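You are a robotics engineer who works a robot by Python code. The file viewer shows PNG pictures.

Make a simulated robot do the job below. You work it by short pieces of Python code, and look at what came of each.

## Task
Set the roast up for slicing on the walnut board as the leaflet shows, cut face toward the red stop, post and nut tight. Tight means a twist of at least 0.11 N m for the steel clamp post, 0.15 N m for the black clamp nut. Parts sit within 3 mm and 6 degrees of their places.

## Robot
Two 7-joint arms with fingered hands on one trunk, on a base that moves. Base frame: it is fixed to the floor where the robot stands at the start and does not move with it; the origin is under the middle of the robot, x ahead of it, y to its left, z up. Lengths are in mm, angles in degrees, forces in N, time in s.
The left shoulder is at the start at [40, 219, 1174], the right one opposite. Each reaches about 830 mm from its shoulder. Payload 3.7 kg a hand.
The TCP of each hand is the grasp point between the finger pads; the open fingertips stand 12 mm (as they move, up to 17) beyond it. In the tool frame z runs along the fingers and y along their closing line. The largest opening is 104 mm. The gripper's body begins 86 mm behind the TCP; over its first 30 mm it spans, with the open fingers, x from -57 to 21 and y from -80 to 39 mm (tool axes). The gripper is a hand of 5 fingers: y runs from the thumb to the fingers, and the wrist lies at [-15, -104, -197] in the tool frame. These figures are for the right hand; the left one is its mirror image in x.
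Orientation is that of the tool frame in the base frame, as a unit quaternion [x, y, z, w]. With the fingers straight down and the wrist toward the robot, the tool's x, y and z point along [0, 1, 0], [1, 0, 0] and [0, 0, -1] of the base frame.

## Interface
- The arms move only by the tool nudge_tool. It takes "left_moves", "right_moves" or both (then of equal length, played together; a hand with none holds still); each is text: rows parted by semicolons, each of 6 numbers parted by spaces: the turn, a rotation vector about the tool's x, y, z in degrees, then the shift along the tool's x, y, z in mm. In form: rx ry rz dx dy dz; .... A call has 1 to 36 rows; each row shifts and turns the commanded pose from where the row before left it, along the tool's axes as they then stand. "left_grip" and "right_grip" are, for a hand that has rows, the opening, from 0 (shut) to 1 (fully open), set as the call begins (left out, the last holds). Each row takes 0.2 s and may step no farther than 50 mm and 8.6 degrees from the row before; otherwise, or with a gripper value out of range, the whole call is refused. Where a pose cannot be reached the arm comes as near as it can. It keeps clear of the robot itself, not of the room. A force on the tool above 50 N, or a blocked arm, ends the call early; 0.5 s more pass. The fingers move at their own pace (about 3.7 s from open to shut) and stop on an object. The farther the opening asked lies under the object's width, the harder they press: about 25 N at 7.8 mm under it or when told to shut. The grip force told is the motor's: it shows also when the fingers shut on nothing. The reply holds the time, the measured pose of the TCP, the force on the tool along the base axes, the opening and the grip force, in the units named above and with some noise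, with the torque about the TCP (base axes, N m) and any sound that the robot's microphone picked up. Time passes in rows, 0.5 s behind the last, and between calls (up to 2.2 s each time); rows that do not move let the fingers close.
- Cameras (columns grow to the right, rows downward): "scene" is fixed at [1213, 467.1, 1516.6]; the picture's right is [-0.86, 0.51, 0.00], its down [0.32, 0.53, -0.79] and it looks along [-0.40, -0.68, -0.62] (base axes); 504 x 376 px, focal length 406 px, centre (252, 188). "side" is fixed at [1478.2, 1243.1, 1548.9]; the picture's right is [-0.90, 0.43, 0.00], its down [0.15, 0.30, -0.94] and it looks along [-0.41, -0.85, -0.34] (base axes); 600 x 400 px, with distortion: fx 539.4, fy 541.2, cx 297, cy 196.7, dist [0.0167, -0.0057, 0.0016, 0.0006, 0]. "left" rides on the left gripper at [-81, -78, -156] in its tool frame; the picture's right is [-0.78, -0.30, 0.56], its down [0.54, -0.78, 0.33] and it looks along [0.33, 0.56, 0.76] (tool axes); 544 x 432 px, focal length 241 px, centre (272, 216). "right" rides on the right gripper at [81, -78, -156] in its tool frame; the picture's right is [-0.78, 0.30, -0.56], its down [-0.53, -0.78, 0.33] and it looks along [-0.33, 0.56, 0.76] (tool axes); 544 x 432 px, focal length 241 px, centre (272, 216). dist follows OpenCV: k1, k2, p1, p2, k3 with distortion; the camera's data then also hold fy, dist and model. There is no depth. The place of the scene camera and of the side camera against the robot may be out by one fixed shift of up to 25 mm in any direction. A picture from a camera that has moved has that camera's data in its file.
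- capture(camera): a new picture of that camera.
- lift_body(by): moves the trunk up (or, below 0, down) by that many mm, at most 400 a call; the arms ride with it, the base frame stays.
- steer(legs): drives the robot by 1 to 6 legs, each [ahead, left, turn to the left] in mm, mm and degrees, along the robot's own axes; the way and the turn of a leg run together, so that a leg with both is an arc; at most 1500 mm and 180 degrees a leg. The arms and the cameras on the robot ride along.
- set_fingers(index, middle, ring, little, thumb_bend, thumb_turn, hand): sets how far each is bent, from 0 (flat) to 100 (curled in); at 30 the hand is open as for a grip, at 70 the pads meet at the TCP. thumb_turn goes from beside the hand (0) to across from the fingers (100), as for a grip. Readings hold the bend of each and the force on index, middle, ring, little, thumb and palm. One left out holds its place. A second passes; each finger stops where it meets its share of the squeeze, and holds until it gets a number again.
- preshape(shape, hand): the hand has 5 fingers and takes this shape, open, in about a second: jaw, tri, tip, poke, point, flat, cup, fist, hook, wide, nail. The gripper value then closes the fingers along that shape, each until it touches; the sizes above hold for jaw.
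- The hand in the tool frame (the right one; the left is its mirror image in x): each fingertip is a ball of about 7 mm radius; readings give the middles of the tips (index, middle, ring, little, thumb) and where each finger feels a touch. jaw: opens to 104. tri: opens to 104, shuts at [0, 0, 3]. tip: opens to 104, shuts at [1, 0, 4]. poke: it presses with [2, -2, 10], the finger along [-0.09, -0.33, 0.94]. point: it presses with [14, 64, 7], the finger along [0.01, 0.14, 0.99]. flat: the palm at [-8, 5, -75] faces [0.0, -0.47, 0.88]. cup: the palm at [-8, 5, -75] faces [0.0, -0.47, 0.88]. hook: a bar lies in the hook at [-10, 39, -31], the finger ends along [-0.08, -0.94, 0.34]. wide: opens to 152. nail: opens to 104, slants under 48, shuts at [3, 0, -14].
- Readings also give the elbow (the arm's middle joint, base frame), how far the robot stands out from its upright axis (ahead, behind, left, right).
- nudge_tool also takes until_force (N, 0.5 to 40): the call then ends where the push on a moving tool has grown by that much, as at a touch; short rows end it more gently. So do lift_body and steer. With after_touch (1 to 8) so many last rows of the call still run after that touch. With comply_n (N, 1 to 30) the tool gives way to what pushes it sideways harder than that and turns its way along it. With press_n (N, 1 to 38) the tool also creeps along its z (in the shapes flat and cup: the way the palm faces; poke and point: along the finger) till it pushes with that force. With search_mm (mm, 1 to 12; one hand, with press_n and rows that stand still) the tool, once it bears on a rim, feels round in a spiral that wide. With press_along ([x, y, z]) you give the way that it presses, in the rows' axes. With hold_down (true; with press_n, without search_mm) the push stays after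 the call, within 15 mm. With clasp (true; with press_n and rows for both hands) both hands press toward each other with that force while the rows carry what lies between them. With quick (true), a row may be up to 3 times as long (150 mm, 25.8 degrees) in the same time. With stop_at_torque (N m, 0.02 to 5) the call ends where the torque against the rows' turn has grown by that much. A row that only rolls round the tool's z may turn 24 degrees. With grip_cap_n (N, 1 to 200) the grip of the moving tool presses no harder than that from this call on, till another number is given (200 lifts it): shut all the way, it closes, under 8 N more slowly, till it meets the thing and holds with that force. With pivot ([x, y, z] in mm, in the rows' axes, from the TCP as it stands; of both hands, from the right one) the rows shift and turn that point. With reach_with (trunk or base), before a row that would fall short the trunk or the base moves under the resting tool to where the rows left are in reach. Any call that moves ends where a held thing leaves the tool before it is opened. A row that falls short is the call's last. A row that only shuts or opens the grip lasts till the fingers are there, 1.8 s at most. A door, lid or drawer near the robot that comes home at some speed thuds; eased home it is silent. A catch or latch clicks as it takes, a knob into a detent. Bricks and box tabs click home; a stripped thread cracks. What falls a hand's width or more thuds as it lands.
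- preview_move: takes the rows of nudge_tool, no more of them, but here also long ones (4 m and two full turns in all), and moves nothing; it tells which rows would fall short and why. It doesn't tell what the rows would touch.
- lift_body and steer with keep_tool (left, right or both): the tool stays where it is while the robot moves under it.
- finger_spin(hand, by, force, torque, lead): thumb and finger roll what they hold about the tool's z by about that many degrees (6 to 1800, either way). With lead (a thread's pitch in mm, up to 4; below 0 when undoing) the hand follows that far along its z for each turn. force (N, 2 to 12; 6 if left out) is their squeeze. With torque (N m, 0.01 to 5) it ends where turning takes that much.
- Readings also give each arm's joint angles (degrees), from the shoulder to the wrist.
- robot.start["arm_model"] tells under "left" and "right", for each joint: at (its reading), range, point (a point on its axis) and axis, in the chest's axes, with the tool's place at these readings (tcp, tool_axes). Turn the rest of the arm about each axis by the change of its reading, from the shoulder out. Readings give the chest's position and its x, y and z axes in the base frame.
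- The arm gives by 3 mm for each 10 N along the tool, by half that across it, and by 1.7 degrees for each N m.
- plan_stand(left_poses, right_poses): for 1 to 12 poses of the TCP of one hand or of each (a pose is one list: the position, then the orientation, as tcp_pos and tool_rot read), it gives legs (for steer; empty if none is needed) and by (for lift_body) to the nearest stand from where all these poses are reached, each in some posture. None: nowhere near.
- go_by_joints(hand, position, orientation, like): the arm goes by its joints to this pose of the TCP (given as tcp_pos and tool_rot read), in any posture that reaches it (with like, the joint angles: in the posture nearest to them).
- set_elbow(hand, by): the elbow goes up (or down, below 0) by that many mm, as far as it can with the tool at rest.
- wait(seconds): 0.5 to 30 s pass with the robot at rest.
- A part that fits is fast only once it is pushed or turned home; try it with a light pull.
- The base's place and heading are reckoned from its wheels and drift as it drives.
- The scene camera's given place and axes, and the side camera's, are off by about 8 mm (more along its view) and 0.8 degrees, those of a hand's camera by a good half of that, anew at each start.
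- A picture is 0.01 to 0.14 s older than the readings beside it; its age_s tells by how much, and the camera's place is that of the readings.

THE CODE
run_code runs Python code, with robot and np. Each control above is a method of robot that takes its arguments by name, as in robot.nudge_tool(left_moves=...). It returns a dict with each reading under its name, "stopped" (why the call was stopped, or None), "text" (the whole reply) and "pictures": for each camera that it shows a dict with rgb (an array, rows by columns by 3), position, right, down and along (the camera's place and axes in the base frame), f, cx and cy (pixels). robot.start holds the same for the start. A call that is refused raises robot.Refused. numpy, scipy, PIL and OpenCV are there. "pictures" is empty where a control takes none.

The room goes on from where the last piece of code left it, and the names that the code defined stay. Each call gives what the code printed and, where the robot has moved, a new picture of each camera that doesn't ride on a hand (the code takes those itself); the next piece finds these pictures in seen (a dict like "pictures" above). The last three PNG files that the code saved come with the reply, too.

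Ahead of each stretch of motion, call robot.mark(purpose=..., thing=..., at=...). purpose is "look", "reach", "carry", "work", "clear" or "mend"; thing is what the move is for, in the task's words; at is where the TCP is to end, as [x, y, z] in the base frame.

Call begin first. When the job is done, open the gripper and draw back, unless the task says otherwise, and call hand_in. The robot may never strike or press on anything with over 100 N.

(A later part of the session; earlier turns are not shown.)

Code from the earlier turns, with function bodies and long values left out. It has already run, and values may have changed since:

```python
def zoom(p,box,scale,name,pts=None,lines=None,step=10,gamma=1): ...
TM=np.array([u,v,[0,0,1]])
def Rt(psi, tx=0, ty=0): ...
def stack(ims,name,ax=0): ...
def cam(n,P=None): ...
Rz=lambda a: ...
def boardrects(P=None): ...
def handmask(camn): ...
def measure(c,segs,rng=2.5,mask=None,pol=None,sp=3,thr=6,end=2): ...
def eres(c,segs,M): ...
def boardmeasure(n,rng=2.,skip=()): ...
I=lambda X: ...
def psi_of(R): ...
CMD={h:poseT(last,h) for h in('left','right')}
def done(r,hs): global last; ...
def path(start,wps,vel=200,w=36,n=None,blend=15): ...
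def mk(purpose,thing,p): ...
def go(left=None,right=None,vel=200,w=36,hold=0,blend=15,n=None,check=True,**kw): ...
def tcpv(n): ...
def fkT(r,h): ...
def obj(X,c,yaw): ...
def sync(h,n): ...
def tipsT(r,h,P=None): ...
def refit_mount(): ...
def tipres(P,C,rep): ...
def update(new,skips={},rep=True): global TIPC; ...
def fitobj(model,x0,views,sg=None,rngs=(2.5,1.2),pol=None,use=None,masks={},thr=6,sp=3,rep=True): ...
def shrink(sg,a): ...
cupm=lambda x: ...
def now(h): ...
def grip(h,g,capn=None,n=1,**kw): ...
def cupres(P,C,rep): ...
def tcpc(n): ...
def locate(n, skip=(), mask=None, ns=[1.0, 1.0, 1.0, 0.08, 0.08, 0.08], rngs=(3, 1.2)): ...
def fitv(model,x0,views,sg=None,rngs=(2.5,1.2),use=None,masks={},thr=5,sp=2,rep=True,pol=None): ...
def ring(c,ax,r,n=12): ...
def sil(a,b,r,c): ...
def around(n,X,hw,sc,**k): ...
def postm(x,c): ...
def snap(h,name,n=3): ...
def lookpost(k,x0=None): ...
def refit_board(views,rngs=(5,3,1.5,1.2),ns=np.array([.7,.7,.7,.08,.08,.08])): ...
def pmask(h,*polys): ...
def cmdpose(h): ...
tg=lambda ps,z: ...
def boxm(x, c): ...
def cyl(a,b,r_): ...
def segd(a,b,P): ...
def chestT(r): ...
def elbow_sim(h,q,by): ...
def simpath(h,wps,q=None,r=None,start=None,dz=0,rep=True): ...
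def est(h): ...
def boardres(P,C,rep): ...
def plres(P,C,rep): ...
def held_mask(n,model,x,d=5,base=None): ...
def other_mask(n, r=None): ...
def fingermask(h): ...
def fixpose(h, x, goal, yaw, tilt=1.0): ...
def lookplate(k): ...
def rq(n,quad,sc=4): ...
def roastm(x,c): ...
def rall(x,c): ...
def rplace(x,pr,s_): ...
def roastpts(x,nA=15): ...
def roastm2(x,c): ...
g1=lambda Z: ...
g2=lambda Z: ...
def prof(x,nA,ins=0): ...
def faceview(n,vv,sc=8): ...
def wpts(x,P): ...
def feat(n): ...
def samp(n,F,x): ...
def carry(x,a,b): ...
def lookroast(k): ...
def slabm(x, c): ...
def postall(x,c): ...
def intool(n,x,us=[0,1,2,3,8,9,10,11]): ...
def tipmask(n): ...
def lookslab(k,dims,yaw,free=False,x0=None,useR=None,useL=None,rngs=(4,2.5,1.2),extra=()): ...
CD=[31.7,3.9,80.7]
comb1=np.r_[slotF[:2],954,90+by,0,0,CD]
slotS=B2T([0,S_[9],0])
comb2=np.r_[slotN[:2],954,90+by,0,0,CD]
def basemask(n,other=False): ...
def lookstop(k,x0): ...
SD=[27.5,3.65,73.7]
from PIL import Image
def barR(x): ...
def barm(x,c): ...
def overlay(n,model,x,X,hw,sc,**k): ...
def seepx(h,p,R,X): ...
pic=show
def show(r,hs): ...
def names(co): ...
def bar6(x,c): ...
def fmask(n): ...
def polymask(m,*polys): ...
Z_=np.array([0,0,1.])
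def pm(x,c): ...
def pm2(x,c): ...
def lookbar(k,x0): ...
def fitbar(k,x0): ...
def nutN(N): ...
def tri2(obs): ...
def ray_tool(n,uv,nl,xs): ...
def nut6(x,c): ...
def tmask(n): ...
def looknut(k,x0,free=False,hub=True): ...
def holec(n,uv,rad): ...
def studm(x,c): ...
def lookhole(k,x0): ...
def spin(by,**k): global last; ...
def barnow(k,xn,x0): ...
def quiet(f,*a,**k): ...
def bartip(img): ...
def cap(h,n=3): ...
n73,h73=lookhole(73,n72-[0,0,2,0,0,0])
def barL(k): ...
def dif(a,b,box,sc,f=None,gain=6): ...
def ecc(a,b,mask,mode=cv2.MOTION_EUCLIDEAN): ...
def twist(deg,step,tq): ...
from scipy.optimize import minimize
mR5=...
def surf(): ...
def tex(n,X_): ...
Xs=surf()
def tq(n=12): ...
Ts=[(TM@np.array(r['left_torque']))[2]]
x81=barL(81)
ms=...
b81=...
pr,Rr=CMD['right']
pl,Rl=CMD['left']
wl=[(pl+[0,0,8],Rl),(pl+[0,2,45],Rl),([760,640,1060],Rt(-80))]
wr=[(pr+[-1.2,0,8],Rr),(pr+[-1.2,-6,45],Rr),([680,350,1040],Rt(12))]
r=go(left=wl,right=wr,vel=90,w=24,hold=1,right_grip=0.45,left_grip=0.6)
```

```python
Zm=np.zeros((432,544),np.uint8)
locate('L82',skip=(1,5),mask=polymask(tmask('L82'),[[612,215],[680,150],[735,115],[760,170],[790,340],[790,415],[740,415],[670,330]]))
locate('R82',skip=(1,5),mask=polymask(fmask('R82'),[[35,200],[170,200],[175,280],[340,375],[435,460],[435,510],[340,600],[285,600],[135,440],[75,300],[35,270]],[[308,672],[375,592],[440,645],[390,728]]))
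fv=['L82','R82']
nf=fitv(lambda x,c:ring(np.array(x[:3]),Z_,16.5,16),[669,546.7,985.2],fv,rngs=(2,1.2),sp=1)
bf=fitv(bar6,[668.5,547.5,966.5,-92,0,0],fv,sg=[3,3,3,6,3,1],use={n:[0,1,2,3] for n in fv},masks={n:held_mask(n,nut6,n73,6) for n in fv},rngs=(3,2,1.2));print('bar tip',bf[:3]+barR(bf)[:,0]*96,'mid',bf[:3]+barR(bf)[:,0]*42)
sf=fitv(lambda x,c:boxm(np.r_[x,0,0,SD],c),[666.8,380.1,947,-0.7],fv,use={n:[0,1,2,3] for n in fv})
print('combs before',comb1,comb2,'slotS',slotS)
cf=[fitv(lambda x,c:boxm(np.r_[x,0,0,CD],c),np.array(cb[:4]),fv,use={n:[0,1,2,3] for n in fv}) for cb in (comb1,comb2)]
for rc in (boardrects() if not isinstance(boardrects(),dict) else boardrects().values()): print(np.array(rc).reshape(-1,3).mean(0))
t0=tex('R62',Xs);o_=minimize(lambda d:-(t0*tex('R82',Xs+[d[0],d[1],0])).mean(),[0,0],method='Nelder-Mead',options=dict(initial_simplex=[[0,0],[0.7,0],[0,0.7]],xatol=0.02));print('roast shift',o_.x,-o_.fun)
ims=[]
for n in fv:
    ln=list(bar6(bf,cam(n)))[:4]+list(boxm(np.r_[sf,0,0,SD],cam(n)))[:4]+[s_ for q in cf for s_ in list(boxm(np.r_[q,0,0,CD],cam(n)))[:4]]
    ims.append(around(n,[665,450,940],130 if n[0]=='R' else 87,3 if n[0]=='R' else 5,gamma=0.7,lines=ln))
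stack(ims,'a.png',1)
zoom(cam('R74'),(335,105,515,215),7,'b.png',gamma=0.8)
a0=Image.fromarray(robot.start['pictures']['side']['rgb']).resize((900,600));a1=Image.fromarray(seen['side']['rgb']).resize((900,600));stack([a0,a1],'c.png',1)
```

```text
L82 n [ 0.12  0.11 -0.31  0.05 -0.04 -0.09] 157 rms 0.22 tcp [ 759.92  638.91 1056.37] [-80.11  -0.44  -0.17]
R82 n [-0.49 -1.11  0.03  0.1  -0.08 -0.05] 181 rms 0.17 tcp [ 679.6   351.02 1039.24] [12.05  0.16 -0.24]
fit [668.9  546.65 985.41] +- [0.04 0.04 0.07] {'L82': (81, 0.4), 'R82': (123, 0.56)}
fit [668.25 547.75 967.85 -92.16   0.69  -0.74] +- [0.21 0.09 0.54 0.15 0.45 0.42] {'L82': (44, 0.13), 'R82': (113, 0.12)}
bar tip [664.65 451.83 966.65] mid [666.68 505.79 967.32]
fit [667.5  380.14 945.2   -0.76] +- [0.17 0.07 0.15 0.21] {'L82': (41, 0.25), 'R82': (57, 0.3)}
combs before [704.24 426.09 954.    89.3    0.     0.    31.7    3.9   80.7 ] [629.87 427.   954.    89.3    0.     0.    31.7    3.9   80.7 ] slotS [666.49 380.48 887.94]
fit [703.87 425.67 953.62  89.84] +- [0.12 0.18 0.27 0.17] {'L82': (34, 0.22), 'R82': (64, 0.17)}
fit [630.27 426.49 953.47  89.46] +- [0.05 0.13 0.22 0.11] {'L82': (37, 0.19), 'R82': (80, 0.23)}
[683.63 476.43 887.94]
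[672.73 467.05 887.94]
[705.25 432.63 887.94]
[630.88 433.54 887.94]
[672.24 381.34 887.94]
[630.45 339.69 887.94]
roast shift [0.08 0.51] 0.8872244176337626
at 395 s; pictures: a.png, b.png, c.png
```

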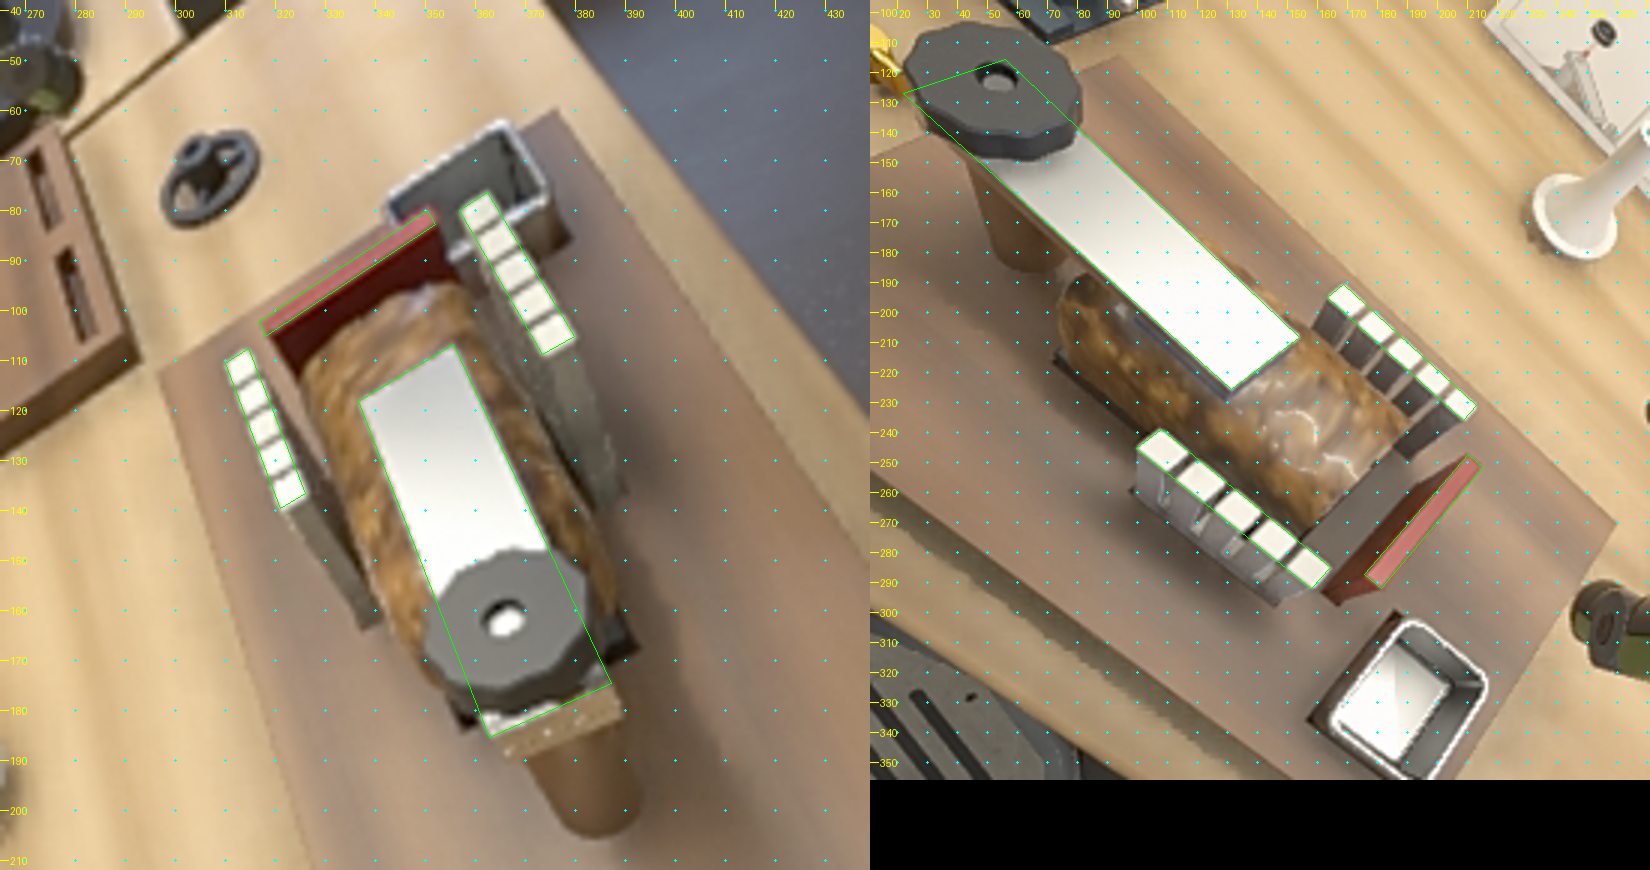

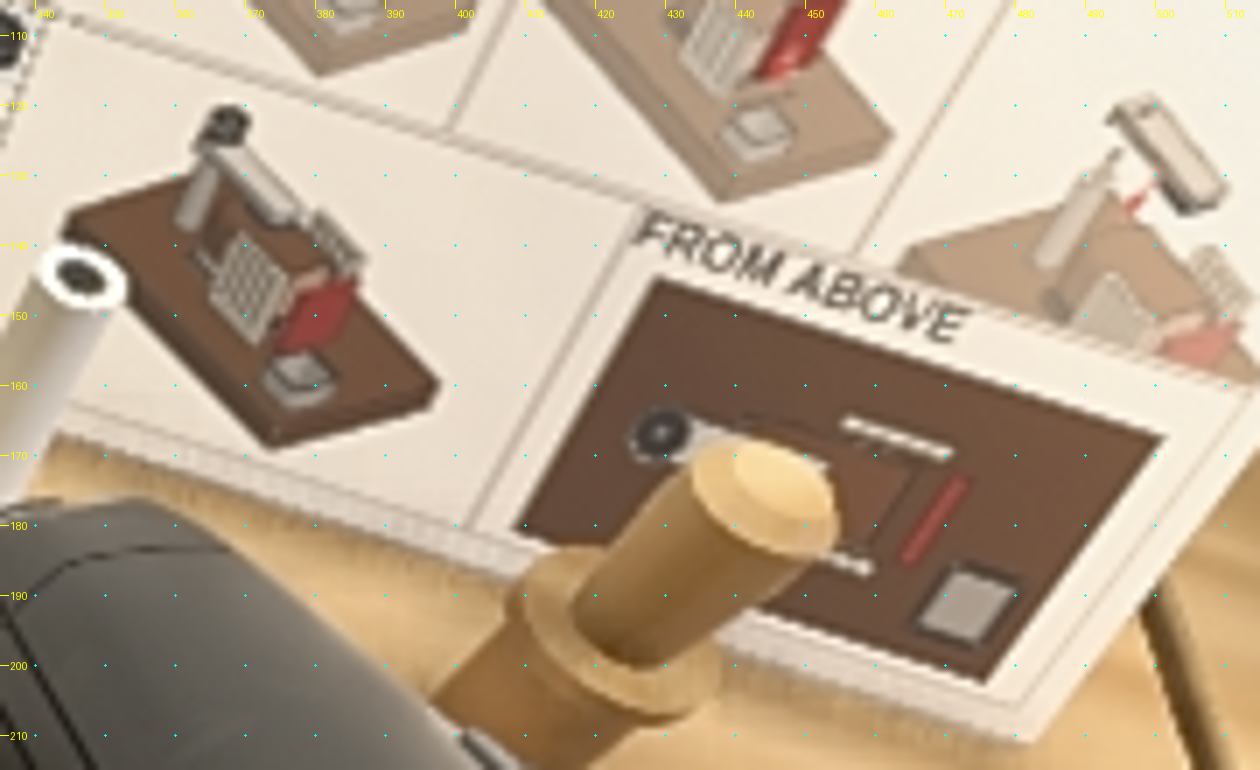

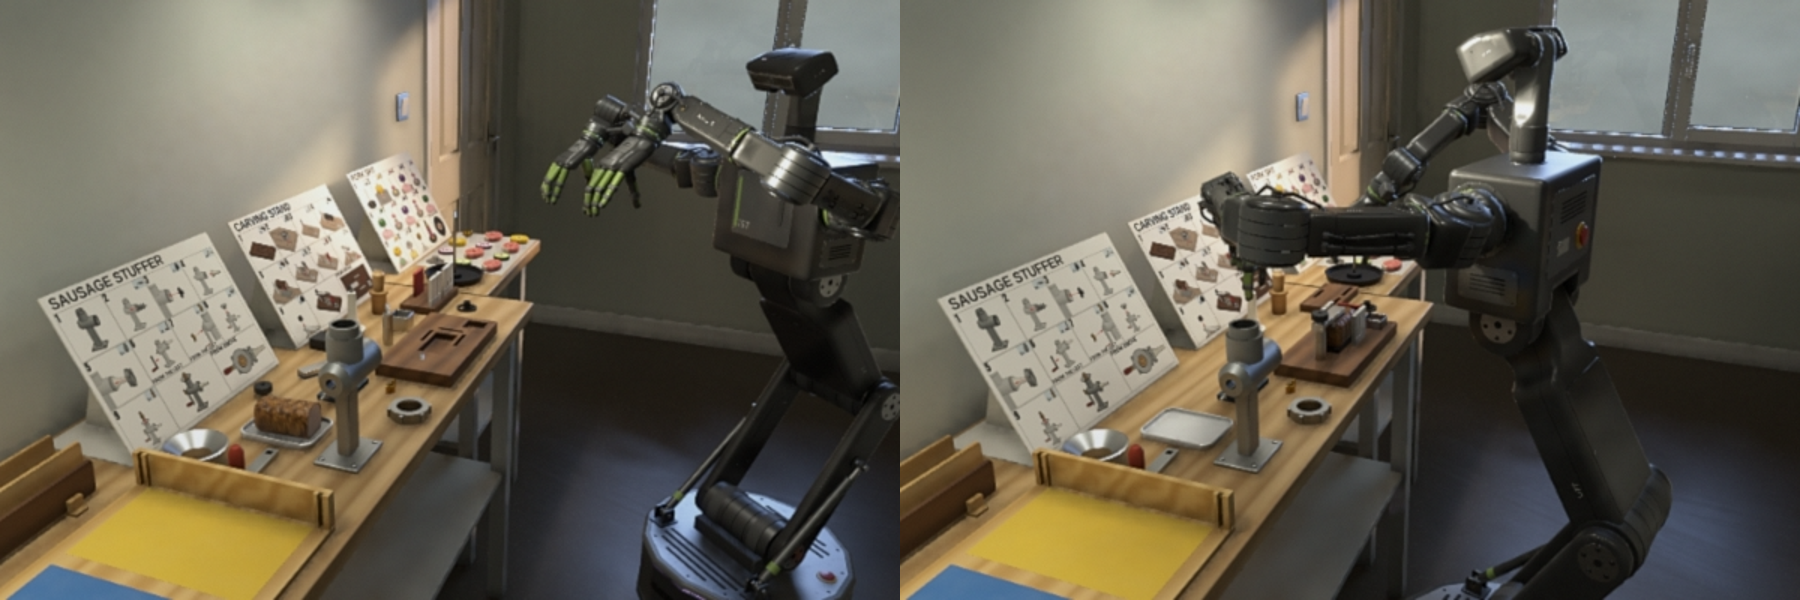

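Request:
hand_in()

```text
Handed in.
```

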